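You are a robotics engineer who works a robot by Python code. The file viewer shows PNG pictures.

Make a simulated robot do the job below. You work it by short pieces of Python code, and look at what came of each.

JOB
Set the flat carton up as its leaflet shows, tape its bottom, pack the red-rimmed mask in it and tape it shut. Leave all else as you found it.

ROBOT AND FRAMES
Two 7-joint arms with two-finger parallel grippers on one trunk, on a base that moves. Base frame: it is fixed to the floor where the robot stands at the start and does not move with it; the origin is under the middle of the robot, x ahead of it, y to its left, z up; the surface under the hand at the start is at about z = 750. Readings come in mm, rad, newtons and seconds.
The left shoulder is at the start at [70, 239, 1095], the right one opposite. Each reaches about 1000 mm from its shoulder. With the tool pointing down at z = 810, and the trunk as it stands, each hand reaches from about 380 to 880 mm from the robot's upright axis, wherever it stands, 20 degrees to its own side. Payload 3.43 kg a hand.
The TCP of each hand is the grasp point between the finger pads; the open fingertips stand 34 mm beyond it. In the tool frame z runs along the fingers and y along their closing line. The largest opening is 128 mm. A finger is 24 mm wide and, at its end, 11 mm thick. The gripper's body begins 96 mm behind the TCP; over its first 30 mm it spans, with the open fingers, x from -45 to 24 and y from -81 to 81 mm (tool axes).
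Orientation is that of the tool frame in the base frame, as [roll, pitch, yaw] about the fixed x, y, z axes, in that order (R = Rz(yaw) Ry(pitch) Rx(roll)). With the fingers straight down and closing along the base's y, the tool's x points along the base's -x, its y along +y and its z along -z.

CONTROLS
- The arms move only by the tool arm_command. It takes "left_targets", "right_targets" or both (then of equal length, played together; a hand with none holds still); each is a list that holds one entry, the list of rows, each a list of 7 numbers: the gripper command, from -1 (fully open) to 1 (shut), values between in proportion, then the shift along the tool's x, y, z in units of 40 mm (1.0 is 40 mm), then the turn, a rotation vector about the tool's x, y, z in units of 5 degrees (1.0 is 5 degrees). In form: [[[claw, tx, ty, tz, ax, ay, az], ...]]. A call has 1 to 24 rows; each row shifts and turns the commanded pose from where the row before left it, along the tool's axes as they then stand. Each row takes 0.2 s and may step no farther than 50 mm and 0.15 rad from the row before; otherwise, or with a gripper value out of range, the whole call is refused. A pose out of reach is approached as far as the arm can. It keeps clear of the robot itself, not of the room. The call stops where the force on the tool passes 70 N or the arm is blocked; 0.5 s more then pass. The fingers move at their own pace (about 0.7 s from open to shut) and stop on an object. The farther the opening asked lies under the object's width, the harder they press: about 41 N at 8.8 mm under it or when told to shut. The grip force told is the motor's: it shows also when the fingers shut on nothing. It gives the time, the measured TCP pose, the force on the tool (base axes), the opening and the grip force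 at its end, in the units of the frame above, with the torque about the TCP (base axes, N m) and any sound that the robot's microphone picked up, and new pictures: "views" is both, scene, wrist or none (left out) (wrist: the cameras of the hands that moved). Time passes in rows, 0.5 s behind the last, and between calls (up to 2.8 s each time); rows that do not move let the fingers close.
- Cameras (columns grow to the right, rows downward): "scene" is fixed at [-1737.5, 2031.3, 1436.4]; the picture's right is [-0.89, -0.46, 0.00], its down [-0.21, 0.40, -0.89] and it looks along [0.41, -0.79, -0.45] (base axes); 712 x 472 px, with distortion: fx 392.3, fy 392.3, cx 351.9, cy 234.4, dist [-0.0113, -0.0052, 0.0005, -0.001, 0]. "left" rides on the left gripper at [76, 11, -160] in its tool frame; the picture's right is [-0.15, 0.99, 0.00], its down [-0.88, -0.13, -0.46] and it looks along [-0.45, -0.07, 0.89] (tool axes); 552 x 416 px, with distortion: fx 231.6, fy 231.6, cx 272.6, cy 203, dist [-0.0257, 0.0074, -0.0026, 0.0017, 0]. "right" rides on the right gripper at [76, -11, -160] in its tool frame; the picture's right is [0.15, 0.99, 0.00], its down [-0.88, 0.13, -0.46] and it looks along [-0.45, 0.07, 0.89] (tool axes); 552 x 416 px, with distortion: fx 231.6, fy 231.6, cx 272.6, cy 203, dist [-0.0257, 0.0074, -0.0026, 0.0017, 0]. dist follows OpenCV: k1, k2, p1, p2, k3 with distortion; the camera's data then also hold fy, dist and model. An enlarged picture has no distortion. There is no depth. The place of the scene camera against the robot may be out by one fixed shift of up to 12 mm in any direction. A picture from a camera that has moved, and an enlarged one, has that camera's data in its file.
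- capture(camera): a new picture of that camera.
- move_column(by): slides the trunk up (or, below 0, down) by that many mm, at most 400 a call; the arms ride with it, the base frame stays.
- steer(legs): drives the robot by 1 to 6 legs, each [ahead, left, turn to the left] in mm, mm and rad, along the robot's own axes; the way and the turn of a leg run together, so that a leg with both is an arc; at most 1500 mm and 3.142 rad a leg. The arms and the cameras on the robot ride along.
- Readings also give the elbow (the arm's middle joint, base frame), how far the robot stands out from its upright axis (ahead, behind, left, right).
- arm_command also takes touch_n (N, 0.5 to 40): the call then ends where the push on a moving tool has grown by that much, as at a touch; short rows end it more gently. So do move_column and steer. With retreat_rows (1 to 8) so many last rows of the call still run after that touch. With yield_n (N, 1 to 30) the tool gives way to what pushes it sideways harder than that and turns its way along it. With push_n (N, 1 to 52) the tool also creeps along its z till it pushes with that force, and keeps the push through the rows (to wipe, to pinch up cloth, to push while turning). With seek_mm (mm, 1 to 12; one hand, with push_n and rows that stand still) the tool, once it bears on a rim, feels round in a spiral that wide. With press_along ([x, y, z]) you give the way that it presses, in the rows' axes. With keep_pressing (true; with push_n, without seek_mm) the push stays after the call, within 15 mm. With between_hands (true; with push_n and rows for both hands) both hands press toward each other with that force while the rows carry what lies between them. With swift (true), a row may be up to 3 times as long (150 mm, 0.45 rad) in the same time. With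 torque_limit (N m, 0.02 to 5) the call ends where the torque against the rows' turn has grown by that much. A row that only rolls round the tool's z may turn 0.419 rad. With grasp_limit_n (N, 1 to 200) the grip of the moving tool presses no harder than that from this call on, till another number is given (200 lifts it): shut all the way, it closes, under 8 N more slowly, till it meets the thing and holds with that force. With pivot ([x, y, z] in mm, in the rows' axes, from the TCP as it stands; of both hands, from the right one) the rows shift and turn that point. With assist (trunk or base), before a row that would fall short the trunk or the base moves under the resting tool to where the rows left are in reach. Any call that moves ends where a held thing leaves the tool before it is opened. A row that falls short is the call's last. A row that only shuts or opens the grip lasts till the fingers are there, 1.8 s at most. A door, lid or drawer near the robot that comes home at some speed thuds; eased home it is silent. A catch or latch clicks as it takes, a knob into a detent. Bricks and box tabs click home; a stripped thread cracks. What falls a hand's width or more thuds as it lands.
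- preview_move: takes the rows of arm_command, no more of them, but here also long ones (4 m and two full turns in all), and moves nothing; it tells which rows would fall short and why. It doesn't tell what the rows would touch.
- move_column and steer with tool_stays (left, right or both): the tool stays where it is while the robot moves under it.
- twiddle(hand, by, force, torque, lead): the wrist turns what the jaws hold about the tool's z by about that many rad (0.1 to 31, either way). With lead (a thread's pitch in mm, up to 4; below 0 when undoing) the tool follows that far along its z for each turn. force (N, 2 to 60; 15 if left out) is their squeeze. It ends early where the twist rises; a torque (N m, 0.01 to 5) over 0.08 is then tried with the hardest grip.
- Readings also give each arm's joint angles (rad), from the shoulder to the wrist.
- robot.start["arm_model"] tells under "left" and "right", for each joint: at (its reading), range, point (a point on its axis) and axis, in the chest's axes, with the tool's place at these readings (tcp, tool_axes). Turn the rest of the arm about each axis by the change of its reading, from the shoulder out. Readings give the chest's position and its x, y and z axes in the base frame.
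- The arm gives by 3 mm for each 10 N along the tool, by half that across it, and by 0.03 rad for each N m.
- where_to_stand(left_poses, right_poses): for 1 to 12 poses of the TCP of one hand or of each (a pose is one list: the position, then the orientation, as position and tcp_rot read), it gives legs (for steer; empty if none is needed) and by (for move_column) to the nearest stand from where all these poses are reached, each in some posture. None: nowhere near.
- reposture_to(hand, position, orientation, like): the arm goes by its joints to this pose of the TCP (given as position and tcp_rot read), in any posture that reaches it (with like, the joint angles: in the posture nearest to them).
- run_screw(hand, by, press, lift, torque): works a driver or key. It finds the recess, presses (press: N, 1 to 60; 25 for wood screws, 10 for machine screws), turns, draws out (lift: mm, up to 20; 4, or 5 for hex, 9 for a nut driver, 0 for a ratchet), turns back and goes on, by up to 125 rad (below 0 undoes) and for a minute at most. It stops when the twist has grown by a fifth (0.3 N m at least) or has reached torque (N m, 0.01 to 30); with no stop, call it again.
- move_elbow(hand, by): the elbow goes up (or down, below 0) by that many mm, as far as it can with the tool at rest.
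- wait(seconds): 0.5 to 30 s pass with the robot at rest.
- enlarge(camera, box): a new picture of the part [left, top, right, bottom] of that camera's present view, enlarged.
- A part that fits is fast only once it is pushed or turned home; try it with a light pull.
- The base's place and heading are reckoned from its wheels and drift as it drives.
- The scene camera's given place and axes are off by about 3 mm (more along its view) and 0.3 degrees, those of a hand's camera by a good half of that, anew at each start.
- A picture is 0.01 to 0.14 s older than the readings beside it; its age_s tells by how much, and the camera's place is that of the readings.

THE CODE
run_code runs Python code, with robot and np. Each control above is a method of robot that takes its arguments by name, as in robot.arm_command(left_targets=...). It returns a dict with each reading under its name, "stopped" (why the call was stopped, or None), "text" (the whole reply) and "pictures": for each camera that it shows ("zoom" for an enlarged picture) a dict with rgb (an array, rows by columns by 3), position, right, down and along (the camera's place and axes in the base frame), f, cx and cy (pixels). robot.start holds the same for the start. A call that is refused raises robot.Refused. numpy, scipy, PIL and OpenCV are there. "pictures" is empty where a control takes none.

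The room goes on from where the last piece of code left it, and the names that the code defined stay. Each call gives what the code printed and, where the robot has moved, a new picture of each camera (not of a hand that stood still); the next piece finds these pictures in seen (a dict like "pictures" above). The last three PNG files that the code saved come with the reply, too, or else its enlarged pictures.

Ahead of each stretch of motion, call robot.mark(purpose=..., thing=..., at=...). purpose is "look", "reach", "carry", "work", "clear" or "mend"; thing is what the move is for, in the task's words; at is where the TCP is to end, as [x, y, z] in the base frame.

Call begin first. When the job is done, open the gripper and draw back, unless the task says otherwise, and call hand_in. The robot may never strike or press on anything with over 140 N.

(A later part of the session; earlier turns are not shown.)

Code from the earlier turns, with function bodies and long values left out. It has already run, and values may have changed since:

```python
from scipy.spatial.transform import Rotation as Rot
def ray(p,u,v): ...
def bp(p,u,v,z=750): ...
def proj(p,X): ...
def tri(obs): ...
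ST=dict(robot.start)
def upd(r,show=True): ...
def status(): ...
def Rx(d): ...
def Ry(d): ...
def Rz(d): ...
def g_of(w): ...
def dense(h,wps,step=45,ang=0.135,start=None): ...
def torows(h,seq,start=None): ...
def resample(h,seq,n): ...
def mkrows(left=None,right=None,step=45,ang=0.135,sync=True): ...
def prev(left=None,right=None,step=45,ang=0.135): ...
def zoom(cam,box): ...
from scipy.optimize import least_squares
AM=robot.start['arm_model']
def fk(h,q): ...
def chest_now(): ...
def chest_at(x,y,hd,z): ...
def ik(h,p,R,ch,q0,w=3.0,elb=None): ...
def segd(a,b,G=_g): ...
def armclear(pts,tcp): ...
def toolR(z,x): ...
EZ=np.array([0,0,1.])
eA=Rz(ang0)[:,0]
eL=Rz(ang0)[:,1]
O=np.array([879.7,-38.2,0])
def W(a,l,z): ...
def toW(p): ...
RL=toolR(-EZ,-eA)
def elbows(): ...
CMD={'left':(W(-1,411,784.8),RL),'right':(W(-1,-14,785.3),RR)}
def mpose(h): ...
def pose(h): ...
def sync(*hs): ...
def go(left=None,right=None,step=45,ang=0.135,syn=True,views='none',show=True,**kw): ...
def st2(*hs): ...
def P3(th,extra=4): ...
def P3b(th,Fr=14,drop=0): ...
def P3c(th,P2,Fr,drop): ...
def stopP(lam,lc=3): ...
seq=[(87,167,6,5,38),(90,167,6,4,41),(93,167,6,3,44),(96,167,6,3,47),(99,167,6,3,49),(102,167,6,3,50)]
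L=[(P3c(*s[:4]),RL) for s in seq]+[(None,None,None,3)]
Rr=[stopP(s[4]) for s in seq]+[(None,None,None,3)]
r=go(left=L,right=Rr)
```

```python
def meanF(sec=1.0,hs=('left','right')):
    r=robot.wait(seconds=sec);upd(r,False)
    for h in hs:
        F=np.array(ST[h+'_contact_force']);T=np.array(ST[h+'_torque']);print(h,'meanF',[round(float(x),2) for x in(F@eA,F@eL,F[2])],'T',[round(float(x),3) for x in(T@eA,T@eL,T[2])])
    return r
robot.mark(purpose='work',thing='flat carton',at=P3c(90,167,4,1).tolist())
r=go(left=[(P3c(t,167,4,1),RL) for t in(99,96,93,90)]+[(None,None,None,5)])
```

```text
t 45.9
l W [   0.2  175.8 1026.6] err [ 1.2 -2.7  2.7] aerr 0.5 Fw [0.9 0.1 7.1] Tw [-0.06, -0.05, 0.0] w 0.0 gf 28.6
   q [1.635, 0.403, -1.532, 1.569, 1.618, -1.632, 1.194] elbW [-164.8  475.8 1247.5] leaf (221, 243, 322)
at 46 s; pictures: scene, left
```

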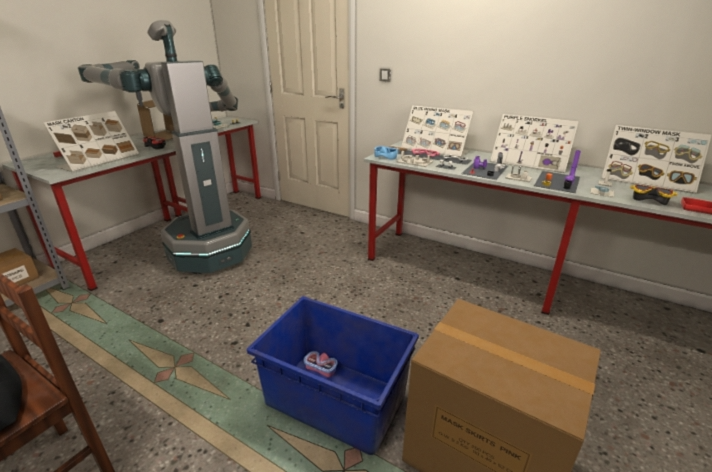

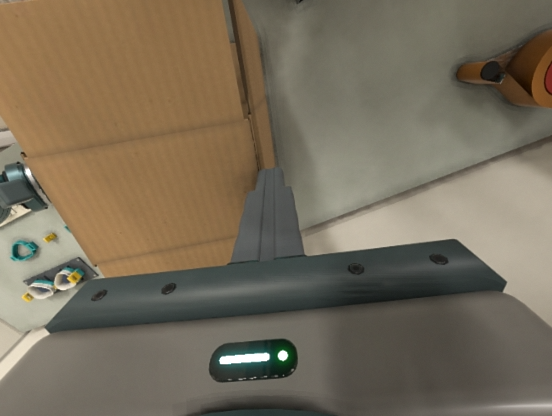

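```python
RLv=toolR(-EZ+0.25*eA-0.2*eL,-eA)
L=[(W(-1,183,1040),RL),(W(-60,235,1110),RLv)]
Rm=toolR(0.55*eL+0.55*eA-0.55*EZ,eL)
Rr=[(W(-8,-50,805),None),(W(-130,-85,900),Rm)]
r=prev(left=L,right=Rr)
if 'short' not in r['text']:
    robot.mark(purpose='clear',thing='carton',at=L[-1][0].tolist())
    r=go(left=L,right=Rr)
    Zb=zoom('scene',[104,90,194,160])
```

```text
every row is in reach
t 49.1
l W [ -61.2  234.2 1109.6] err [-1.2 -0.8 -0.4] aerr 0.5 Fw [ 0.2 -1.   0.1] Tw [0.0, 0.0, 0.01] w 0.0 gf 28.3
   q [1.712, 0.71, -1.408, 2.019, 1.578, -1.513, 1.37] elbW [-222.1  595.  1267.7] leaf (243, 261, 255)
r W [-130.2  -83.5  899.9] err [-0.2  1.5 -0.1] aerr 0.4 Fw [-0.8 -0.4  0.2] Tw [-0.01, -0.03, -0.02] w 59.7 gf 0.0
   q [0.564, 1.094, -0.963, 2.337, -2.449, 0.707, -0.599] elbW [-454.8 -504.3 1040.3] leaf (667, 619, 493)
at 49 s; pictures: scene, right, left, 072_zoom.png
```

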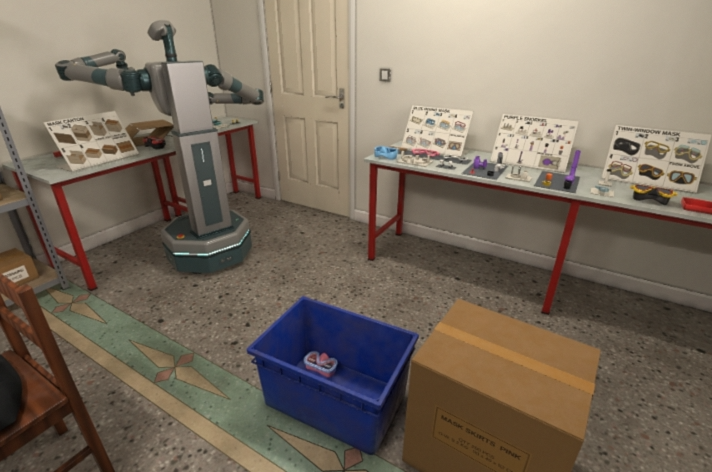

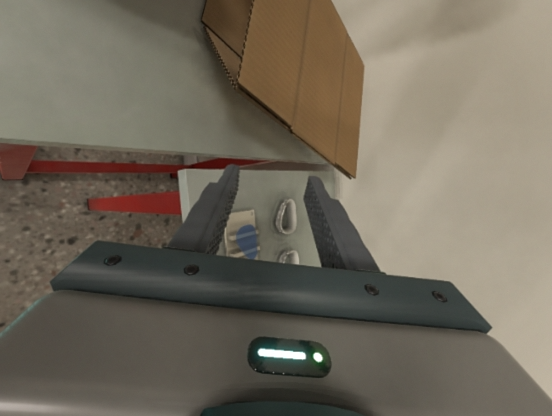

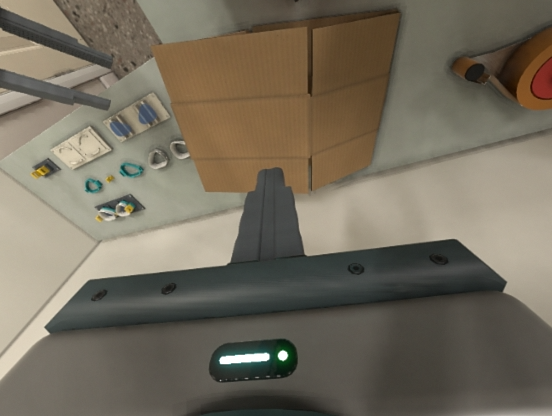

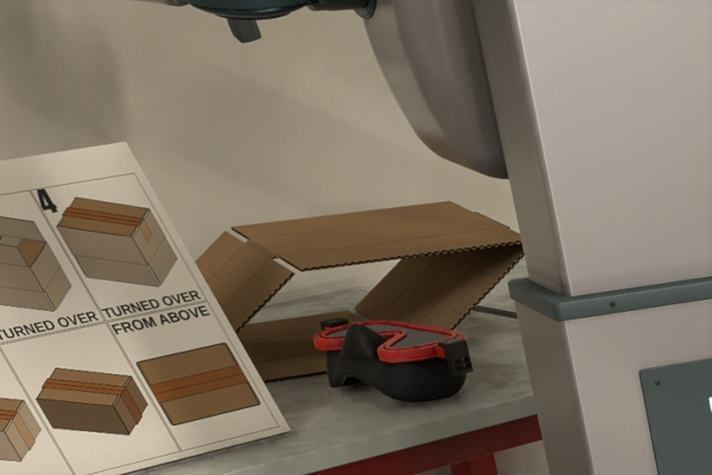

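```python
L3=seen['left'];R3=seen['right']
ZL8=zoom('left',[140,0,420,210])
ZR8=zoom('right',[170,0,410,190])
ZS8=zoom('scene',[112,106,182,153])
r=meanF(1.0)
```

```text
left meanF [-0.14, 0.37, 0.1] T [-0.02, 0.025, 0.03]
right meanF [-0.07, 0.19, 0.3] T [-0.021, -0.029, 0.02]
at 50 s; pictures: scene, 074_zoom.png, 075_zoom.png, 076_zoom.png
```

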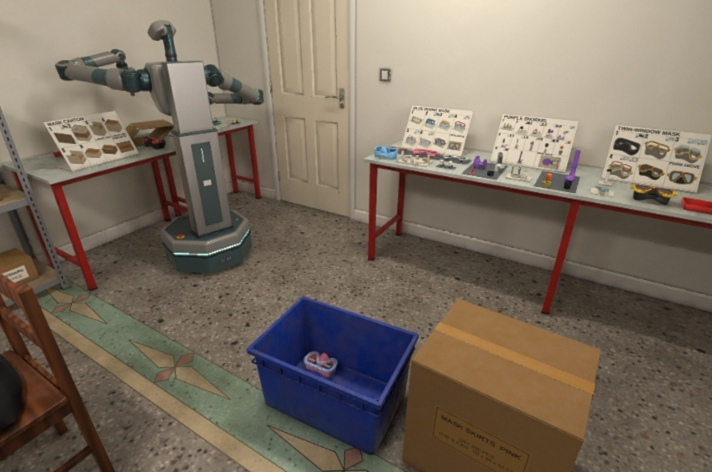

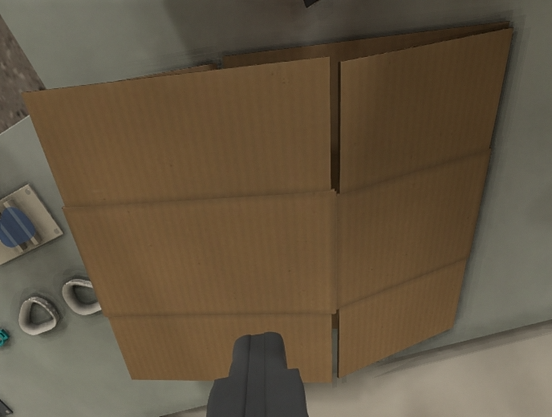

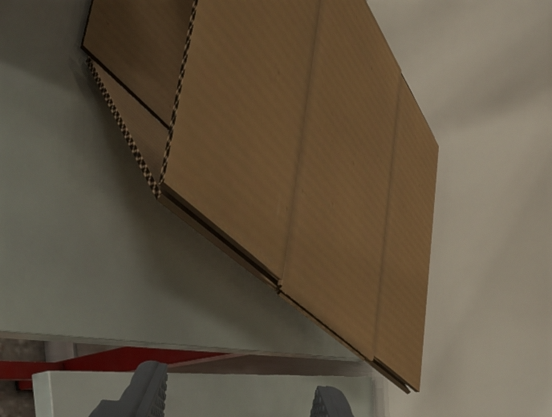

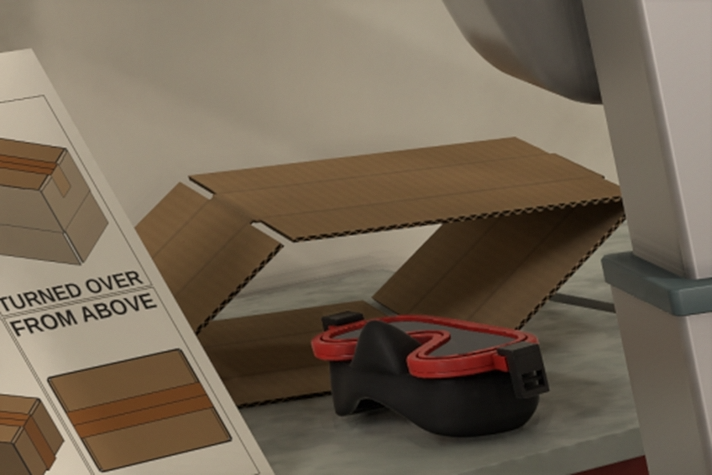

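```python
def triW(obs): 
    X,e=tri(obs); return toW(X),e
print('A',triW([(ZL8,24,92),(ZR8,164,182)]))
print('Acr',triW([(ZL8,63,207),(ZR8,281,284)]))
print('B',triW([(ZL8,132,378),(ZR8,419,388)]),triW([(ZL8,132,378),(ZS8,516,138)]))
print('near slot',triW([(ZL8,329,58),(ZS8,296,240)]),'far slot',triW([(ZL8,331,382),(ZS8,190,177)]),triW([(ZL8,331,382),(ZR8,438,146)]))
print('P2 near',toW(bp(ZL8,223,54,754)),toW(bp(ZR8,82,46,754)),'P3 near',toW(bp(ZL8,511,25,754)),toW(bp(ZL8,491,148,756)),toW(bp(ZL8,467,259,756)))
for z in (850,855,860,865): print(z,[toW(bp(ZL8,*uv,z)) for uv in[(24,92),(329,58),(331,382),(132,378)]])
```

```text
A (array([-148.3,   18. ,  857.4]), [2.1, 2.1])
Acr (array([-63.4,  10.8, 858. ]), [1.1, 1.1])
B (array([133. ,   8.1, 858.9]), [0.1, 0.1]) (array([135.3,   9.1, 855.3]), [2.8, 2.8])
near slot (array([-140.1,  253.5,  853.1]), [1.5, 1.5]) far slot (array([148.4, 242.6, 852.7]), [1.4, 1.4]) (array([145.3, 241.2, 856.7]), [0.6, 0.6])
P2 near [-146.8  155.3  754. ] [-143.9  148.3  754. ] P3 near [-134.3  389.9  754. ] [-47.2 390.2 756. ] [ 59.3 385.2 756. ]
850 [array([-149.7,   14.4,  850. ]), array([-140.1,  251.9,  850. ]), array([150.1, 241.1, 850. ]), array([140. ,   2.1, 850. ])]
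855 [array([-150. ,   17.6,  855. ]), array([-140.6,  252.1,  855. ]), array([145.9, 241.4, 855. ]), array([136. ,   5.6, 855. ])]
860 [array([-150.3,   20.9,  860. ]), array([-141. ,  252.4,  860. ]), array([141.8, 241.8, 860. ]), array([132.,   9., 860.])]
865 [array([-150.6,   24.2,  865. ]), array([-141.4,  252.6,  865. ]), array([137.7, 242.2, 865. ]), array([128. ,  12.4, 865. ])]
at 50 s; pictures: none, as the robot has not moved
```

```python
def Wd(a,l,z): return a*eA+l*eL+z*EZ
def sim(h,wps,every=4,q=None,start=None,ch=None):
    seq=dense(h,wps,45,0.135,start); q=np.array(ST[h+'_joint angles']) if q is None else q; ch=ch or chest_now()
    for i,(p,R,g) in enumerate(seq):
        q,e,ea,pts=ik(h,p,R,ch,q,w=1)
        if i%every==0 or i==len(seq)-1 or e>2: print(i,toW(p),np.round(q,2).tolist(),round(e,1),round(ea,1),'elbW',toW(pts[3]),'wr',toW(pts[5]),armclear(pts,p))
    return q
ax=Rz(-2.1)@eA; lx=Rz(-2.1)@eL
Rg=toolR(ax,lx)
edge=W(-145.3,135,855)
pre=edge-ax*50; grip=edge+ax*88
Rup_R=toolR(-EZ,eA);Rup_L=toolR(-EZ,-eA)
print('R');sim('right',[(W(-200,40,880),toolR(ax+0.45*lx-0.25*EZ,lx),g_of(56)),(pre,Rg),(grip,Rg),(grip+Wd(0,0,110),Rg),(W(-140,18,990),Rup_R),(W(-140,18,945),Rup_R)])
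print('L');sim('left',[(W(-200,180,1000),toolR(ax-0.3*lx-0.8*EZ,lx-0.3*EZ),g_of(56)),(pre,Rg),(grip,Rg),(grip+Wd(0,0,110),Rg),(W(-140,182,990),Rup_L),(W(-140,182,945),Rup_L)])
r=prev(right=[(W(-200,40,880),toolR(ax+0.45*lx-0.25*EZ,lx),g_of(56)),(pre,Rg),(grip,Rg),(grip+Wd(0,0,110),Rg),(W(-140,18,990),Rup_R),(W(-140,18,945),Rup_R)])
```

```text
.47, 1.96, -2.28, -0.25, -3.0] 6.1 2.0 elbW [-758.6   51.9  869.8] wr [-434.1  142.7  842. ] (508, 242, 231)
9 [-160.8  135.6  855. ] [-0.47, -0.4, -0.43, 1.9, -2.24, -0.25, -3.0] 9.7 3.3 elbW [-725.7   50.2  854. ] wr [-400.4  140.   833.2] (481, 234, 231)
10 [-126.3  134.3  855. ] [-0.37, -0.4, -0.4, 1.84, -2.21, -0.25, -3.0] 12.4 4.3 elbW [-691.5   48.4  841.3] wr [-365.7  137.9  826.1] (455, 230, 230)
11 [-91.8 133.  855. ] [-0.28, -0.4, -0.36, 1.77, -2.18, -0.25, -3.0] 14.3 5.1 elbW [-656.2   46.7  831.9] wr [-330.3  136.2  820.8] (430, 232, 232)
12 [-57.4 131.8 855. ] [-0.19, -0.4, -0.33, 1.7, -2.16, -0.25, -3.0] 15.5 5.6 elbW [-620.3   45.   825.9] wr [-294.4  134.9  817.2] (407, 238, 238)
13 [-57.4 131.8 891.7] [-0.19, -0.4, -0.34, 1.75, -2.17, -0.23, -3.0] 23.5 8.4 elbW [-621.1   45.4  826.2] wr [-294.3  132.   834.7] (407, 242, 242)
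14 [-57.4 131.8 928.3] [-0.19, -0.4, -0.36, 1.8, -2.17, -0.22, -3.0] 31.7 11.3 elbW [-620.3   45.8  826.2] wr [-293.6  129.1  852.1] (407, 246, 246)
15 [-57.4 131.8 965. ] [-0.18, -0.4, -0.37, 1.84, -2.18, -0.2, -3.0] 40.1 14.1 elbW [-617.8   46.   826.1] wr [-292.1  126.2  869.2] (405, 251, 251)
16 [-62.5 124.7 966.6] [-0.19, -0.4, -0.4, 1.82, -2.1, -0.32, -3.0] 49.9 17.4 elbW [-622.2   47.1  827. ] wr [-299.4  140.2  866.3] (407, 236, 236)
17 [-67.7 117.6 968.1] [-0.19, -0.4, -0.45, 1.8, -2.02, -0.45, -3.0] 59.2 20.5 elbW [-623.    48.3  827.7] wr [-305.   156.5  867. ] (407, 219, 219)
18 [-72.9 110.4 969.7] [-0.18, -0.4, -0.5, 1.78, -1.93, -0.6, -3.0] 68.1 23.2 elbW [-618.8   49.6  827.9] wr [-307.9  175.2  872.2] (403, 201, 201)
19 [-78.  103.3 971.2] [-0.15, -0.4, -0.56, 1.76, -1.82, -0.77, -3.0] 76.6 25.6 elbW [-606.4   50.9  827.5] wr [-306.4  196.8  883.5] (395, 181, 181)
20 [-83.2  96.2 972.8] [-0.07, -0.4, -0.64, 1.72, -1.67, -1.0, -3.0] 85.2 27.4 elbW [-578.1   52.2  827.4] wr [-296.9  223.5  904.8] (377, 158, 158)
21 [-88.3  89.1 974.4] [0.77, 0.15, -1.23, 2.09, -0.34, -2.01, -3.0] 43.4 8.9 elbW [-277.4 -173.4  914.1] wr [-261.1  134.5 1052.9] (552, 270, 270)
22 [-93.5  82.  975.9] [0.7, 0.13, -1.12, 2.09, -0.33, -2.01, -3.0] 52.0 10.7 elbW [-294.3 -164.6  897. ] wr [-252.9  127.5 1062.2] (541, 278, 278)
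23 [-98.7  74.9 977.5] [0.64, 0.1, -1.02, 2.09, -0.32, -2.01, -3.0] 60.7 12.5 elbW [-311.9 -152.5  880.9] wr [-244.9  119.9 1069.7] (526, 287, 287)
24 [-103.8   67.8  979.1] [0.58, 0.06, -0.92, 2.1, -0.32, -2.01, -3.0] 69.5 14.3 elbW [-330.2 -136.9  866.5] wr [-237.3  112.2 1075.5] (508, 295, 295)
25 [-109.    60.7  980.6] [0.52, 0.01, -0.82, 2.09, -0.33, -2.01, -3.0] 78.3 16.1 elbW [-348.9 -117.1  854. ] wr [-230.3  105.  1079.8] (486, 303, 303)
26 [-114.2   53.6  982.2] [0.46, -0.06, -0.72, 2.09, -0.35, -2.01, -3.0] 87.0 17.9 elbW [-367.9  -92.4  844.4] wr [-223.8   99.1 1083. ] (460, 309, 309)
27 [-119.3   46.4  983.8] [0.41, -0.13, -0.63, 2.08, -0.39, -2.01, -3.0] 95.6 19.6 elbW [-386.6  -62.   838.7] wr [-217.7   95.4 1085.8] (430, 314, 314)
28 [-124.5   39.3  985.3] [0.37, -0.23, -0.53, 2.07, -0.45, -2.01, -3.0] 104.0 21.3 elbW [-404.3  -24.9  838.9] wr [-211.3   94.9 1089.4] (395, 315, 315)
29 [-129.7   32.2  986.9] [0.33, -0.34, -0.44, 2.05, -0.53, -2.01, -3.0] 111.9 22.9 elbW [-419.5   19.8  847.8] wr [-203.    98.5 1095.4] (356, 314, 314)
30 [-134.8   25.1  988.4] [0.31, -0.4, -0.35, 2.05, -0.54, -2.01, -3.0] 118.9 24.5 elbW [-428.2   41.5  853.8] wr [-197.4   85.7 1097. ] (338, 325, 327)
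31 [-140.   18.  990.] [0.3, -0.4, -0.28, 2.09, -0.47, -2.01, -3.0] 126.9 26.4 elbW [-433.7   39.4  850.5] wr [-196.3   57.2 1090.7] (340, 340, 353)
32 [-140.   18.  945.] [0.27, -0.4, -0.26, 2.05, -0.46, -2.01, -3.0] 109.6 22.4 elbW [-443.7   39.   846.4] wr [-189.2   57.6 1068.4] (342, 339, 350)
L
0 [ -70.8  230.8 1101.5] [1.71, 0.71, -1.43, 2.07, 1.52, -1.51, 1.31] 0.0 0.0 elbW [-223.6  591.4 1267.9] wr [-137.7  269.2 1324.6] (241, 258, 248)
4 [-113.8  213.8 1067.7] [1.7, 0.67, -1.53, 2.35, 1.22, -1.54, 1.19] 0.0 0.0 elbW [-213.   576.3 1264.9] wr [-226.   238.5 1273.9] (238, 253, 224)
7 [-146.2  201.2 1042.3] [1.68, 0.6, -1.64, 2.51, 0.97, -1.6, 1.07] 4.4 0.5 elbW [-197.9  553.3 1254.9] wr [-283.9  227.3 1229.1] (230, 226, 212)
8 [-156.9  196.9 1033.8] [1.66, 0.57, -1.67, 2.51, 0.9, -1.62, 0.99] 17.9 2.1 elbW [-190.9  541.3 1248.4] wr [-287.2  218.7 1216.6] (225, 217, 212)
9 [-167.7  192.7 1025.4] [1.68, 0.54, -1.74, 2.51, 0.83, -1.6, 0.93] 31.1 3.5 elbW [-184.4  527.7 1251.4] wr [-291.2  210.7 1202.2] (227, 212, 213)
10 [-178.5  188.5 1016.9] [1.92, 0.42, -2.07, 2.51, 0.75, -1.4, 1.08] 44.2 4.6 elbW [-183.9  482.9 1339.3] wr [-296.2  203.4 1185.5] (289, 245, 214)
11 [-189.2  184.2 1008.5] [2.28, -0.01, -2.57, 2.51, 0.48, -1.07, 1.61] 56.9 5.2 elbW [-229.9  314.8 1474.7] wr [-302.3  197.4 1166. ] (371, 263, 216)
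12 [-200.  180. 1000.] [2.2, -0.03, -2.57, 2.51, 0.42, -1.18, 1.53] 69.2 5.4 elbW [-211.3  303.9 1446.5] wr [-310.   193.3 1142.5] (359, 256, 218)
13 [-199.2  172.8  975.8] [1.96, -0.16, -2.57, 2.51, 0.43, -1.63, 1.57] 60.3 3.8 elbW [-174.8  249.3 1350.4] wr [-354.   174.  1073.6] (319, 256, 223)
14 [-198.4  165.6  951.7] [1.73, -0.15, -2.57, 2.51, 0.35, -2.0, 1.47] 35.7 2.9 elbW [-153.4  253.9 1255. ] wr [-390.7  176.7 1026.8] (261, 227, 223)
15 [-197.6  158.4  927.5] [1.74, -0.2, -2.57, 2.51, 0.42, -2.01, 1.48] 21.8 4.4 elbW [-159.   233.1 1260.4] wr [-396.4  169.4 1028.1] (272, 241, 228)
16 [-196.8  151.2  903.3] [1.74, -0.32, -2.57, 2.42, 0.57, -2.01, 1.53] 35.9 8.7 elbW [-174.4  185.5 1255.3] wr [-399.   135.2 1007.5] (288, 272, 241)
17 [-196.1  144.   879.2] [1.71, -0.4, -2.57, 2.31, 0.68, -2.01, 1.52] 51.7 12.9 elbW [-188.3  152.5 1243.7] wr [-399.5  101.9  984.4] (297, 298, 253)
18 [-195.3  136.8  855. ] [1.66, -0.4, -2.57, 2.2, 0.67, -2.01, 1.43] 66.5 17.7 elbW [-187.3  152.6 1222.7] wr [-387.1   79.2  959.9] (288, 298, 263)
20 [-126.3  134.3  855. ] [0.9, 0.33, -2.01, 2.04, -0.81, -1.93, 0.22] 0.0 0.0 elbW [-253.   449.5  947.2] wr [-362.2  143.   855.1] (6, 2, 230)
24 [-57.4 131.8 928.3] [1.05, 0.36, -1.9, 2.08, -0.64, -1.84, 0.17] 0.0 0.0 elbW [-216.6  461.1 1003.5] wr [-293.2  140.4  928.4] (6, 12, 244)
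28 [-72.9 141.2 969.7] [0.83, 0.28, -1.42, 2.21, -0.52, -2.01, -0.05] 0.0 0.0 elbW [-255.6  425.   936. ] wr [-298.4  102.2 1027.4] (3, 8, 281)
32 [-93.5 153.7 975.9] [0.4, -0.18, -0.72, 2.2, -0.8, -2.01, -0.56] 0.0 0.0 elbW [-387.8  242.3  841.2] wr [-270.4   81.  1114.3] (138, 138, 281)
34 [-103.8  160.   979.1] [0.35, -0.4, -0.51, 2.18, -0.92, -2.01, -0.66] 5.7 1.3 elbW [-415.7  160.2  860.6] wr [-247.2   87.7 1144.7] (226, 226, 273)
35 [-109.   163.2  980.6] [0.34, -0.4, -0.47, 2.18, -0.89, -2.01, -0.59] 22.3 5.1 elbW [-419.5  161.4  858.3] wr [-240.1   98.2 1137.9] (226, 226, 268)
36 [-114.2  166.3  982.2] [0.32, -0.4, -0.43, 2.18, -0.86, -2.01, -0.52] 38.8 8.9 elbW [-423.2  162.7  856.1] wr [-233.2  109.4 1130.9] (225, 225, 263)
37 [-119.3  169.4  983.8] [0.31, -0.4, -0.38, 2.17, -0.81, -2.01, -0.45] 55.3 12.6 elbW [-426.6  163.9  854.1] wr [-226.7  121.1 1123.5] (224, 224, 257)
38 [-124.5  172.6  985.3] [0.3, -0.4, -0.34, 2.17, -0.76, -2.01, -0.37] 71.6 16.2 elbW [-429.8  165.3  852.2] wr [-220.4  133.2 1115.7] (224, 224, 252)
39 [-129.7  175.7  986.9] [0.29, -0.4, -0.29, 2.17, -0.7, -2.01, -0.29] 87.7 19.6 elbW [-432.9  166.6  850.3] wr [-214.4  145.6 1107.6] (223, 223, 246)
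40 [-134.8  178.9  988.4] [0.28, -0.4, -0.25, 2.16, -0.62, -2.01, -0.19] 103.6 22.8 elbW [-435.9  168.   848.5] wr [-208.8  158.2 1098.9] (222, 222, 240)
41 [-140.  182.  990.] [0.27, -0.4, -0.2, 2.16, -0.53, -2.01, -0.09] 118.9 25.8 elbW [-438.8  169.4  846.8] wr [-203.7  171.  1089.9] (221, 221, 233)
42 [-140.  182.  945.] [0.25, -0.4, -0.18, 2.12, -0.51, -2.01, -0.08] 101.1 21.6 elbW [-448.6  170.4  842.9] wr [-196.1  172.7 1068. ] (223, 219, 232)
right hand would fall short: row 1, 2, 3, 4, 5, 6, 7, 8 (row 1: the arm would meet the robot's body; short by 6.0 mm and 0.017 rad; another posture of the arm reaches the last pose; with assist the robot looks for a place from which the rows are in reach)
at 50 s; pictures: scene
```

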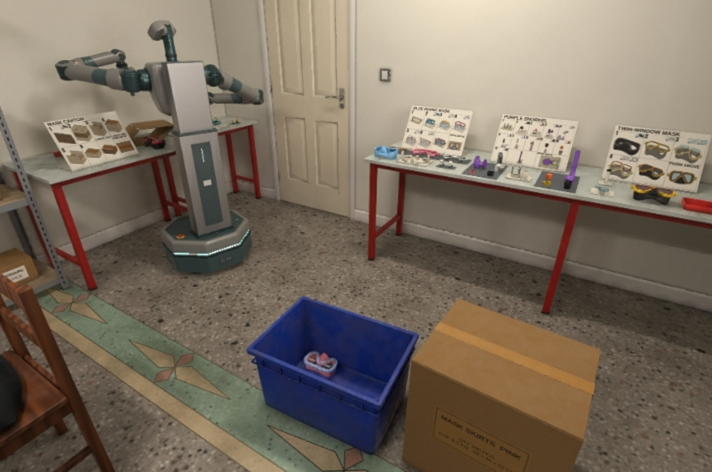

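```python
def ik3(h,p,R,ch,q0,j3):
    cp,cR=ch; pl=cR.T@(np.array(p)-cp);Rl=cR.T@R; rg=np.array(AM[h]['range']); idx=[0,1,3,4,5,6]
    def full(x): q=np.zeros(7);q[idx]=x;q[2]=j3;return q
    def f(x):
        a,b,pts=fk(h,full(x)); return [*(a-pl),*(Rot.from_matrix(b.T@Rl).as_rotvec()*300)]
    s=least_squares(f,np.clip(np.array(q0)[idx],rg[idx,0]+1e-3,rg[idx,1]-1e-3),bounds=(rg[idx,0],rg[idx,1]),max_nfev=40)
    q=full(s.x);a,b,pts=fk(h,q);return q,np.linalg.norm(s.fun),pts@cR.T+cp
def scan(h,p,R,q0,j3s=(-0.5,-0.8,-1.1,-1.4,-1.7,-2.0),ch=None):
    ch=ch or chest_now()
    for j3 in j3s:
        q,e,pts=ik3(h,p,R,ch,q0,j3)
        if e<3: print('   ',np.round(q,2).tolist(),'elbW',toW(pts[3]),'wr',toW(pts[5]),armclear(pts,p))
yw=20
Rg=Rz(yw)@toolR(ax,-lx)
tipc=edge+ax*108-lx*5
grip=tipc-Rg[:,2]*34; pre=grip-Rg[:,2]*135
Rc0=np.stack([ax,lx,EZ],1)                       # carton axes now
Rc1=np.stack([-EZ,eA,-eL],1)                     # carton axes when standing
print(np.linalg.det(Rc1))
Rup=Rc1@Rc0.T@Rg
def grip_for(edgepos,Rc): return edgepos+Rc@Rc0.T@(grip-edge)
gup=grip_for(W(-140,18,1040),Rc1)
q0=[0.6,0.5,-1.2,2.0,0,-1.0,-1.0]
for n,p,R in [('pre',pre,Rg),('grip',grip,Rg),('lift',grip+Wd(0,0,130),Rg),('up',gup,Rup)]:
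    print(n,toW(p));scan('right',p,R,q0 if n!='up' else [1.4,0.5,-1.4,2,1.5,-1.5,1])
```

```text
1.0
pre [-198.4   74.1  855. ]
    [-0.41, 0.07, -0.5, 2.19, -0.63, -0.26, -1.1] elbW [-725.2 -143.3  809.6] wr [-423.     1.5  855.1] (612, 375, 323)
    [-0.21, 0.33, -0.8, 2.19, -1.11, -0.58, -0.46] elbW [-647.1 -246.7  805.1] wr [-423.     1.5  855.1] (651, 375, 323)
    [0.02, 0.48, -1.1, 2.19, -1.17, -0.87, -0.26] elbW [-561.7 -305.   821. ] wr [-423.     1.5  855.1] (663, 375, 323)
    [0.27, 0.55, -1.4, 2.19, -1.16, -1.13, -0.13] elbW [-479.9 -331.7  847.1] wr [-423.     1.5  855.1] (663, 375, 323)
    [0.52, 0.55, -1.7, 2.19, -1.12, -1.36, -0.01] elbW [-401.8 -335.   880.4] wr [-423.     1.5  855.1] (659, 375, 323)
    [0.76, 0.49, -2.0, 2.19, -1.06, -1.6, 0.11] elbW [-325.6 -315.5  921.4] wr [-423.     1.5  855.2] (649, 375, 323)
grip [-69.9 115.6 855. ]
    [-0.09, -0.03, -0.5, 1.94, -0.52, -0.33, -1.15] elbW [-591.2 -103.8  786.1] wr [-294.5   43.   855.1] (513, 331, 323)
    [0.09, 0.21, -0.8, 1.94, -0.92, -0.59, -0.51] elbW [-522.4 -199.2  794.1] wr [-294.5   43.   855.1] (579, 331, 323)
    [0.3, 0.35, -1.1, 1.94, -0.98, -0.84, -0.23] elbW [-447.1 -257.3  825.7] wr [-294.5   43.   855.1] (619, 331, 323)
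    [0.53, 0.43, -1.4, 1.94, -0.95, -1.07, -0.04] elbW [-375.1 -285.1  869.6] wr [-294.5   43.   855.1] (635, 331, 323)
    [0.77, 0.43, -1.7, 1.94, -0.89, -1.28, 0.13] elbW [-308.3 -288.3  921.5] wr [-294.5   43.   855.2] (636, 331, 323)
    [1.0, 0.37, -2.0, 1.94, -0.79, -1.49, 0.32] elbW [-247.1 -267.3  980.8] wr [-294.5   43.   855.2] (627, 331, 323)
lift [-69.9 115.6 985. ]
    [0.01, -0.12, -0.5, 2.22, -0.26, -0.71, -1.48] elbW [-548.8  -67.4  791.4] wr [-294.5   43.   985.1] (463, 349, 321)
    [0.23, 0.18, -0.8, 2.22, -0.55, -0.9, -0.89] elbW [-464.  -187.5  804.9] wr [-294.5   43.   985.1] (557, 349, 321)
    [0.48, 0.35, -1.1, 2.22, -0.65, -1.1, -0.53] elbW [-381.4 -256.8  855. ] wr [-294.5   43.   985.1] (616, 349, 321)
    [0.74, 0.43, -1.4, 2.22, -0.66, -1.29, -0.27] elbW [-309.8 -288.5  920.3] wr [-294.5   43.   985.1] (636, 349, 321)
    [1.0, 0.43, -1.7, 2.22, -0.63, -1.47, -0.03] elbW [-248.5 -291.9  994.4] wr [-294.5   43.   985.2] (640, 349, 321)
    [1.26, 0.37, -2.0, 2.22, -0.55, -1.64, 0.23] elbW [-197.3 -267.5 1077.4] wr [-294.5   43.   985.2] (634, 349, 321)
up [-156.6   18.   963.9]
    [1.33, 0.48, -1.4, 2.31, 1.1, -1.82, 1.7] elbW [-201.4 -313.2 1127.1] wr [-237.4   17.9 1185.8] (656, 419, 386)
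    [1.6, 0.49, -1.7, 2.31, 1.17, -1.55, 1.82] elbW [-192.5 -315.4 1221.2] wr [-237.3   17.9 1185.8] (663, 419, 386)
    [1.86, 0.42, -2.0, 2.31, 1.21, -1.28, 1.93] elbW [-195.3 -290.9 1317. ] wr [-237.3   17.9 1185.8] (666, 419, 386)
at 50 s; pictures: none, as the robot has not moved
```

```python
qpre,e,pts=ik3('right',pre,Rg,chest_now(),q0,-1.6)
qa=np.array(ST['right_joint angles']);cp,cR=chest_now()
HB=np.array([[x,y,z] for x in(-45,24) for y in(-81,81) for z in(-96,-130)]+[[96,0,-160],[0,45,34],[0,-45,34]])
for s in np.linspace(0,1,11):
    a,b,pts=fk('right',qa+(qpre-qa)*s);a=cR@a+cp;b=cR@b
    H=np.array([toW(a+b@v) for v in HB])
    print(round(s,1),'tcp',toW(a),'elb',toW(cR@pts[3]+cp),'wr',toW(cR@pts[5]+cp),'minz',H[:,2].min().round(),'maxa',H[:,0].max().round(),'maxl',H[:,1].max().round())
print(np.round(qpre,3).tolist())
```

```text
0.0 tcp [-133.9  -84.7  902.4] elb [-456.3 -504.7 1037.4] wr [-270.3 -222.3 1037.3] minz 851.0 maxa -82.0 maxl -65.0
0.1 tcp [-166.5  -21.3  905.1] elb [-449.2 -491.9 1017.5] wr [-275.5 -201.8 1011.2] minz 863.0 maxa -115.0 maxl 11.0
0.2 tcp [-194.7   28.3  920.6] elb [-443.  -478.1  998. ] wr [-283.2 -180.3  986.5] minz 875.0 maxa -142.0 maxl 69.0
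0.3 tcp [-214.1   63.4  942.5] elb [-437.8 -463.2  979.2] wr [-293.3 -157.9  963.3] minz 892.0 maxa -161.0 maxl 110.0
0.4 tcp [-222.8   84.9  963.9] elb [-433.6 -447.4  960.9] wr [-305.8 -134.9  941.9] minz 901.0 maxa -169.0 maxl 132.0
0.5 tcp [-221.3   95.1  978.3] elb [-430.4 -430.7  943.4] wr [-320.6 -111.5  922.3] minz 879.0 maxa -167.0 maxl 140.0
0.6 tcp [-212.5   97.1  980.7] elb [-428.  -413.2  926.6] wr [-337.5  -88.1  904.7] minz 859.0 maxa -160.0 maxl 137.0
0.7 tcp [-200.8   93.9  968.5] elb [-426.6 -394.9  910.7] wr [-356.4  -64.8  889.1] minz 838.0 maxa -151.0 maxl 127.0
0.8 tcp [-191.5   88.2  941.6] elb [-426.1 -376.   895.6] wr [-377.   -42.   875.7] minz 817.0 maxa -146.0 maxl 113.0
0.9 tcp [-189.5   81.4  902.3] elb [-426.4 -356.4  881.6] wr [-399.3  -19.8  864.4] minz 796.0 maxa -150.0 maxl 99.0
1.0 tcp [-198.4   74.1  855. ] elb [-427.5 -336.3  868.5] wr [-423.     1.5  855.1] minz 774.0 maxa -166.0 maxl 87.0
[0.432, 0.56, -1.6, 2.192, -1.138, -1.285, -0.051]
at 50 s; pictures: none, as the robot has not moved
```

```python
pre=grip-Rg[:,2]*150
qpre,e,pts=ik3('right',pre,Rg,chest_now(),qpre,-1.6)
def eul(R): return Rot.from_matrix(R).as_euler('xyz').tolist()
robot.mark(purpose='reach',thing='carton',at=pre.tolist())
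r=upd(robot.reposture_to(hand='right',position=pre.tolist(),orientation=eul(Rg),like=qpre.tolist()),False)
CMD['right']=(pre,Rg);print(r['stopped']);st2('right')
```

```text
None
t 54.6
r W [-212.    69.1  854.2] err [ 0.6 -0.4 -0.8] aerr 0.3 Fw [ 0.  -0.1  0.1] Tw [0.02, -0.02, 0.0] w 59.7 gf 0.2
   q [0.339, 0.579, -1.534, 2.222, -1.187, -1.232, -0.08] elbW [-459.2 -341.1  860.9] leaf (665, 386, 323)
at 55 s; pictures: scene, right
```

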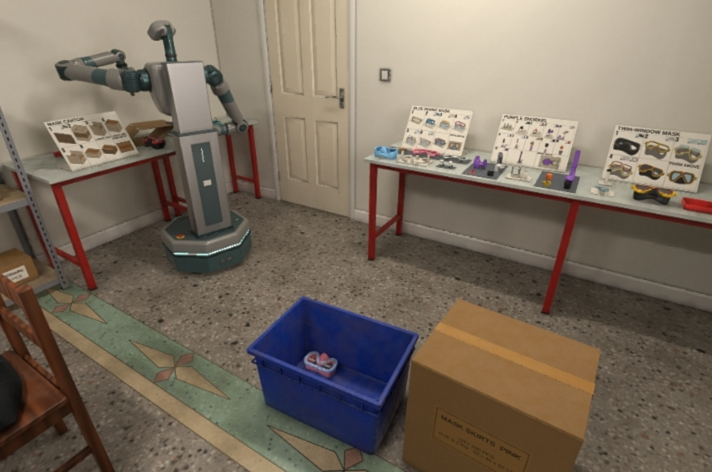

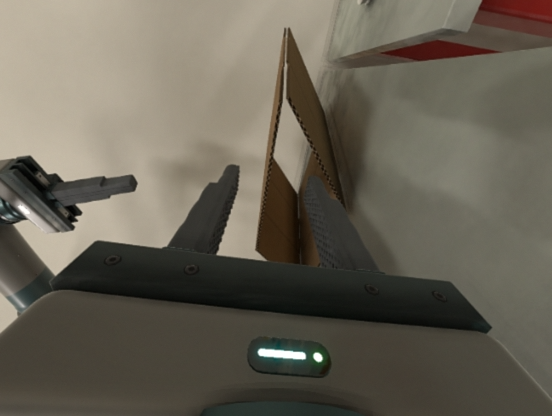

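```python
R4=seen['right']
print(proj(R4,[W(-148.3,18,857),W(-140.6,252,855)]))
def tube_pts(th):
    c,s=np.cos(np.radians(th)),np.sin(np.radians(th))
    cs=[(-122,0),(122,0),(122+167*c,-167*s),(-122+167*c,-167*s)]
    P=[]
    for i in range(4):
        a,b=np.array(cs[i]),np.array(cs[(i+1)%4])
        for t in np.linspace(0,1,5):
            for x in np.linspace(0,286,5): P.append([x,*(a+(b-a)*t)])
    return np.array(P)
def carton_world(p,R,th):
    Pw=edge+tube_pts(th)@Rc0.T; return (Pw-grip)@Rg@R.T+p
def slerpR(Ra,Rb,s): return Ra@Rot.from_rotvec(Rot.from_matrix(Ra.T@Rb).as_rotvec()*s).as_matrix()
gup=grip_for(W(-140,18,1046),Rc1)
path=[(grip+Wd(0,-10,110),Rg),(W(-85,80,1020),slerpR(Rg,Rup,0.25)),(W(-110,50,1040),slerpR(Rg,Rup,0.5)),(W(-140,25,1020),slerpR(Rg,Rup,0.78)),(gup,Rup)]
for p,R,g in dense('right',path,start=(grip,Rg))[1::2]:
    o=[]
    for th in(40,60,80):
        C=np.array([toW(v) for v in carton_world(p,R,th)])
        m=(C[:,0]<-150)&(C[:,1]>185)
        o.append((int(C[:,2].min()),int(C[m,2].min()) if m.any() else None,int(C[:,2].max()),int(C[:,1].max())))
    print(toW(p),o)
r=prev(right=[(grip,Rg)]+path)
```

```text
[[283.1  95.1]
 [258.7 248.5]]
[-69.9 108.9 928.3] [(820, None, 928, 378), (783, None, 928, 333), (763, None, 928, 279)]
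[-73.7  99.2 978.8] [(856, None, 994, 380), (816, None, 994, 338), (793, None, 994, 286)]
[ -81.2   86.4 1006.2] [(856, 939, 1051, 381), (812, 906, 1051, 348), (783, 877, 1051, 302)]
[ -91.2   72.5 1025. ] [(849, None, 1095, 368), (805, 943, 1095, 346), (773, 927, 1095, 308)]
[-103.7   57.5 1035. ] [(838, None, 1124, 341), (796, 985, 1124, 331), (764, 972, 1124, 303)]
[-116.   45. 1036.] [(824, None, 1136, 306), (788, 1017, 1136, 307), (758, 1007, 1136, 290)]
[-128.   35. 1028.] [(808, None, 1131, 265), (779, 1038, 1131, 277), (754, 1014, 1131, 270)]
[-140.   25. 1020.] [(797, None, 1120, 218), (777, 1056, 1120, 240), (759, 1039, 1120, 243)]
[-148.3   21.5  995. ] [(776, None, 1086, 173), (765, None, 1086, 203), (756, 1044, 1086, 215)]
[-156.6   18.   969.9] [(759, None, 1046, 125), (759, None, 1046, 162), (759, None, 1046, 182)]
right hand would fall short: row 5, 6 (row 5: the arm would meet the robot's body; short by 44.0 mm and 0.593 rad; another posture of the arm reaches the last pose; with assist the robot looks for a place from which the rows are in reach)
at 55 s; pictures: scene
```

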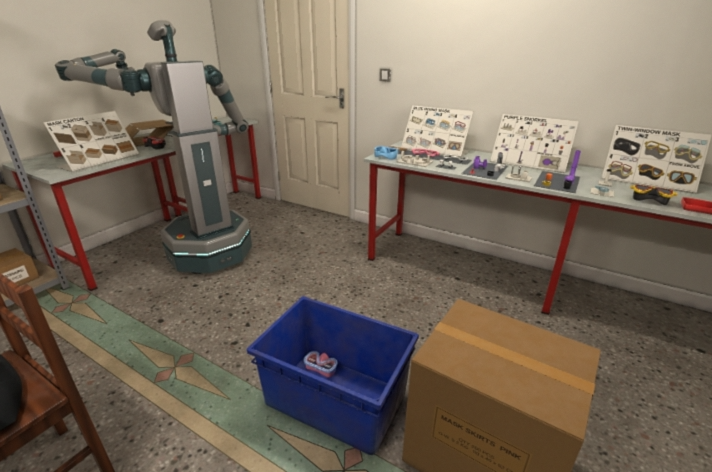

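```python
def pv(h,wps,**k):
    rows=torows(h,dense(h,wps,1e5,1.2))
    r=robot.preview_move(**{h+'_targets':[rows]}); print(r['text'][:420]); return 'short' not in r['text']
sim('right',[(grip,Rg)]+path,every=3)
Rp=Rot.from_rotvec(lx*np.pi/2).as_matrix()@Rg
print(toW(O+Rp[:,2]))
pA=[(grip,Rg),(grip+Wd(0,-10,110),Rg),(W(-40,90,1040),slerpR(Rg,Rp,0.5)),(W(-40,70,1030),Rp),(gup,Rup)]
pv('right',pA)
sim('right',pA,every=4)
```

```text
0 [-177.   81.  855.] [0.4, 0.54, -1.5, 2.16, -1.11, -1.2, -0.08] 0.0 0.0 elbW [-434.7 -328.1  860.9] wr [-401.6    8.4  855.1] (659, 366, 323)
3 [-69.9 115.6 855. ] [0.55, 0.43, -1.42, 1.93, -0.95, -1.09, -0.03] 0.0 0.0 elbW [-369.9 -286.1  873.6] wr [-294.5   43.   855.1] (636, 331, 323)
6 [-69.9 105.6 965. ] [0.68, 0.45, -1.37, 2.19, -0.71, -1.23, -0.25] 0.0 0.0 elbW [-330.6 -298.3  907.7] wr [-294.5   33.   965.1] (641, 356, 331)
9 [ -81.2   86.4 1006.2] [0.65, 0.31, -1.2, 2.32, -0.53, -1.61, -0.28] 0.0 0.0 elbW [-321.9 -239.4  889.6] wr [-312.4   60.3 1046. ] (604, 347, 329)
12 [ -97.5   65.  1030. ] [0.64, 0.13, -1.01, 2.39, -0.44, -1.96, -0.25] 0.0 0.0 elbW [-313.1 -167.   881.6] wr [-316.2   74.5 1118.3] (541, 353, 337)
15 [-116.   45. 1036.] [0.4, -0.3, -0.6, 2.4, -0.7, -2.01, -0.64] 0.0 0.0 elbW [-397.1    7.   854. ] wr [-306.2   73.5 1172.8] (366, 365, 353)
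17 [-128.   35. 1028.] [0.34, -0.4, -0.5, 2.39, -0.76, -2.01, -0.61] 11.8 2.7 elbW [-420.6   44.6  859.4] wr [-297.5   66.2 1173.6] (335, 335, 361)
18 [-134.   30. 1024.] [0.32, -0.4, -0.48, 2.39, -0.75, -2.01, -0.53] 22.5 5.1 elbW [-428.5   44.1  855.7] wr [-294.3   60.5 1165.6] (336, 336, 364)
19 [-140.   25. 1020.] [0.3, -0.4, -0.45, 2.39, -0.73, -2.01, -0.46] 33.2 7.5 elbW [-436.5   43.6  852. ] wr [-291.6   53.8 1157.4] (337, 337, 369)
20 [-144.2   23.2 1007.5] [0.27, -0.4, -0.42, 2.38, -0.7, -2.01, -0.37] 40.0 9.1 elbW [-446.2   43.   848. ] wr [-286.4   48.7 1146. ] (339, 339, 370)
21 [-148.3   21.5  995. ] [0.24, -0.4, -0.39, 2.37, -0.66, -2.01, -0.29] 46.7 10.6 elbW [-455.4   42.3  844.4] wr [-281.3   42.5 1134.4] (341, 341, 372)
22 [-152.5   19.7  982.5] [0.22, -0.4, -0.35, 2.36, -0.61, -2.01, -0.2] 53.1 12.0 elbW [-464.1   41.5  841.2] wr [-276.3   35.4 1122.4] (343, 343, 375)
23 [-156.6   18.   969.9] [0.19, -0.4, -0.31, 2.35, -0.56, -2.01, -0.11] 59.2 13.3 elbW [-472.3   40.6  838.2] wr [-271.5   27.3 1110. ] (345, 345, 379)
[ 0.   0.3 -0.9]
every row is in reach
0 [-177.   81.  855.] [0.4, 0.54, -1.5, 2.16, -1.11, -1.2, -0.08] 0.0 0.0 elbW [-434.7 -328.1  860.9] wr [-401.6    8.4  855.1] (659, 366, 323)
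4 [-69.9 112.3 891.7] [0.59, 0.44, -1.41, 2.03, -0.87, -1.13, -0.11] 0.0 0.0 elbW [-358.3 -292.3  884. ] wr [-294.5   39.7  891.8] (639, 338, 326)
8 [-59.9 100.4 990. ] [0.8, 0.44, -1.27, 2.29, -0.26, -1.41, -0.34] 0.0 0.0 elbW [-291.  -293.5  942.1] wr [-277.    27.5 1047.5] (639, 375, 339)
12 [ -40.   90. 1040.] [1.03, 0.37, -0.98, 2.21, 0.58, -1.68, -0.36] 0.0 0.0 elbW [-225.  -272.  1019.8] wr [-199.6   15.  1196.9] (632, 427, 365)
16 [ -40.    76.7 1033.3] [1.1, 0.31, -0.81, 1.91, 1.1, -1.84, -0.37] 0.0 0.0 elbW [-205.4 -251.5 1045. ] wr [-100.2   -2.  1247.6] (623, 482, 376)
20 [ -59.4   61.3 1020. ] [1.06, 0.3, -0.75, 1.86, 1.21, -1.93, -0.08] 0.0 0.0 elbW [-210.7 -248.1 1031.7] wr [ -82.6  -16.  1241.8] (620, 496, 380)
24 [ -98.3   44.  1000. ] [0.98, 0.33, -0.78, 2.1, 1.05, -2.01, 0.51] 0.0 0.0 elbW [-229.7 -260.4 1004.1] wr [-156.4  -12.1 1221.7] (625, 467, 381)
28 [-137.2   26.7  980. ] [1.07, 0.41, -1.03, 2.26, 1.01, -2.01, 1.22] 0.0 0.0 elbW [-223.1 -289.1 1037. ] wr [-215.3    6.1 1201.7] (642, 436, 385)
30 [-156.6   18.   969.9] [1.16, 0.43, -1.18, 2.31, 1.04, -2.01, 1.6] 0.0 0.0 elbW [-212.9 -294.7 1065.1] wr [-237.4   17.9 1191.7] (646, 421, 386)
at 55 s; pictures: scene
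```

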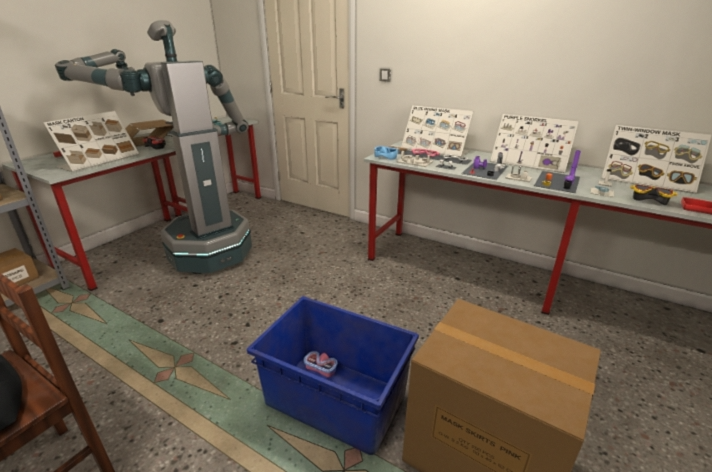

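```python
Rp1=Rz(-15)@Rp
pA=[(grip+Wd(0,-10,110),Rg),(W(-45,85,1050),slerpR(Rg,Rp,0.5)),(W(-45,50,1055),Rp1),(W(-110,25,1020),slerpR(Rp1,Rup,0.65)),(gup,Rup)]
for p,R,g in dense('right',pA,start=(grip,Rg))[1::3]:
    o=[]
    for th in(40,60,80):
        C=np.array([toW(v) for v in carton_world(p,R,th)])
        m=(C[:,0]<-150)&(C[:,1]>185)
        o.append((int(C[:,2].min()),int(C[m,2].min()) if m.any() else None,int(C[:,2].max()),int(C[:,1].max())))
    print(toW(p),o)
RLs=toolR(-EZ-0.3*eL,-eA)
if pv('right',[(grip,Rg)]+pA) and pv('left',[(W(70,400,1130),RLs)]):
    robot.mark(purpose='reach',thing='carton',at=grip.tolist())
    r=go(right=[(grip-Rg[:,2]*40,Rg,g_of(50)),(grip,Rg,g_of(40),2)],left=[(W(70,400,1130),RLs)],step=30)
    if not r['bad']:
        r=go(right=[(None,None,1.0,3)])
```

```text
[-69.9 108.9 928.3] [(820, None, 928, 378), (783, None, 928, 333), (763, None, 928, 279)]
[-61.6  98.7 993.3] [(835, 909, 1013, 368), (799, 873, 1013, 324), (780, 854, 1013, 270)]
[ -49.2   88.4 1035.8] [(822, 996, 1082, 359), (793, 967, 1082, 315), (777, 951, 1082, 261)]
[ -45.    75.  1051.4] [(817, 1061, 1118, 354), (796, 980, 1118, 313), (784, 970, 1118, 261)]
[ -45.    60.  1053.6] [(825, None, 1130, 345), (816, 1028, 1130, 310), (810, 954, 1130, 262)]
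[ -54.3   46.4 1050. ] [(840, None, 1126, 333), (840, None, 1126, 308), (840, 840, 1126, 266)]
[ -82.1   35.7 1035. ] [(825, None, 1111, 301), (825, None, 1111, 295), (825, None, 1111, 270)]
[-110.   25. 1020.] [(810, None, 1096, 236), (810, None, 1096, 251), (810, None, 1096, 245)]
[-145.    19.7  982.5] [(772, None, 1058, 156), (772, None, 1058, 188), (772, None, 1058, 201)]
every row is in reach
every row is in reach
t 56.8
l W [  69.8  400.8 1129.7] err [-0.2  0.8 -0.3] aerr 0.3 Fw [ 1.  -0.4  0.6] Tw [0.03, 0.03, -0.01] w 0.0 gf 28.6
   q [1.693, 0.74, -1.375, 1.246, 1.817, -1.702, 0.592] elbW [-231.3  605.9 1262.3] leaf (237, 252, 320)
r W [-69.2 115.8 854.7] err [ 0.7  0.2 -0.3] aerr 0.2 Fw [-0.1 -0.9 -0.1] Tw [-0.03, -0.01, 0.0] w 39.6 gf 0.2
   q [0.55, 0.435, -1.429, 1.951, -0.958, -1.094, -0.023] elbW [-371.  -287.5  870. ] leaf (635, 332, 323)
t 57.7
r W [-68.8 115.8 854.6] err [ 1.1  0.2 -0.4] aerr 0.3 Fw [0.4 0.4 0.3] Tw [-0.02, -0.02, 0.02] w 2.9 gf 40.8
   q [0.55, 0.436, -1.429, 1.951, -0.958, -1.094, -0.024] elbW [-371.  -287.5  870. ] leaf (635, 332, 323)
at 58 s; pictures: scene, right, left
```

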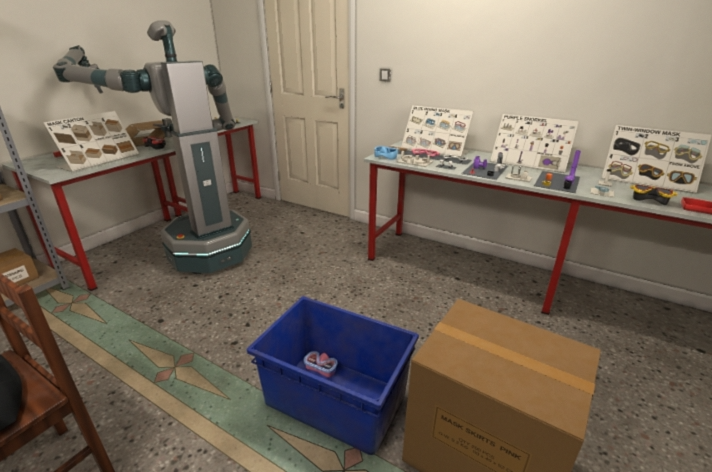

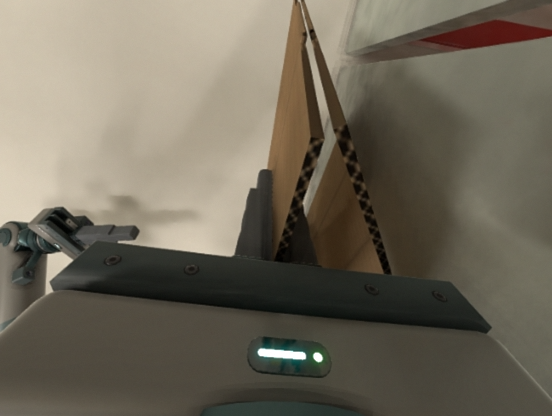

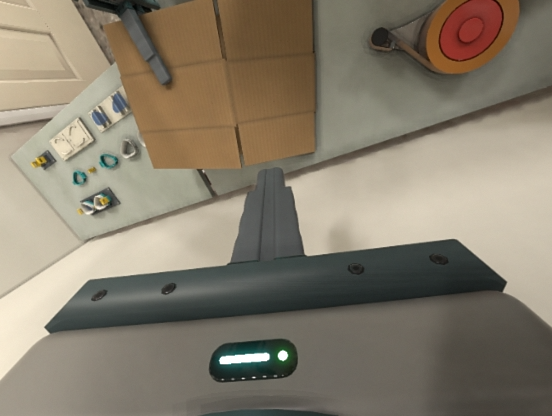

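```python
robot.mark(purpose='carry',thing='carton',at=gup.tolist())
r=go(right=pA,step=35,ang=0.11)
Z=zoom('scene',[104,90,194,160])
```

```text
t 65.6
r W [-156.6   18.5  969.5] err [ 0.   0.5 -0.4] aerr 0.5 Fw [-0.2  0.  -2.2] Tw [-0.09, 0.07, 0.0] w 2.9 gf 41.1
   q [1.422, 0.496, -1.475, 2.33, 1.147, -1.752, 1.745] elbW [-195.7 -319.3 1161. ] leaf (659, 424, 386)
at 66 s; pictures: scene, right, 094_zoom.png
```

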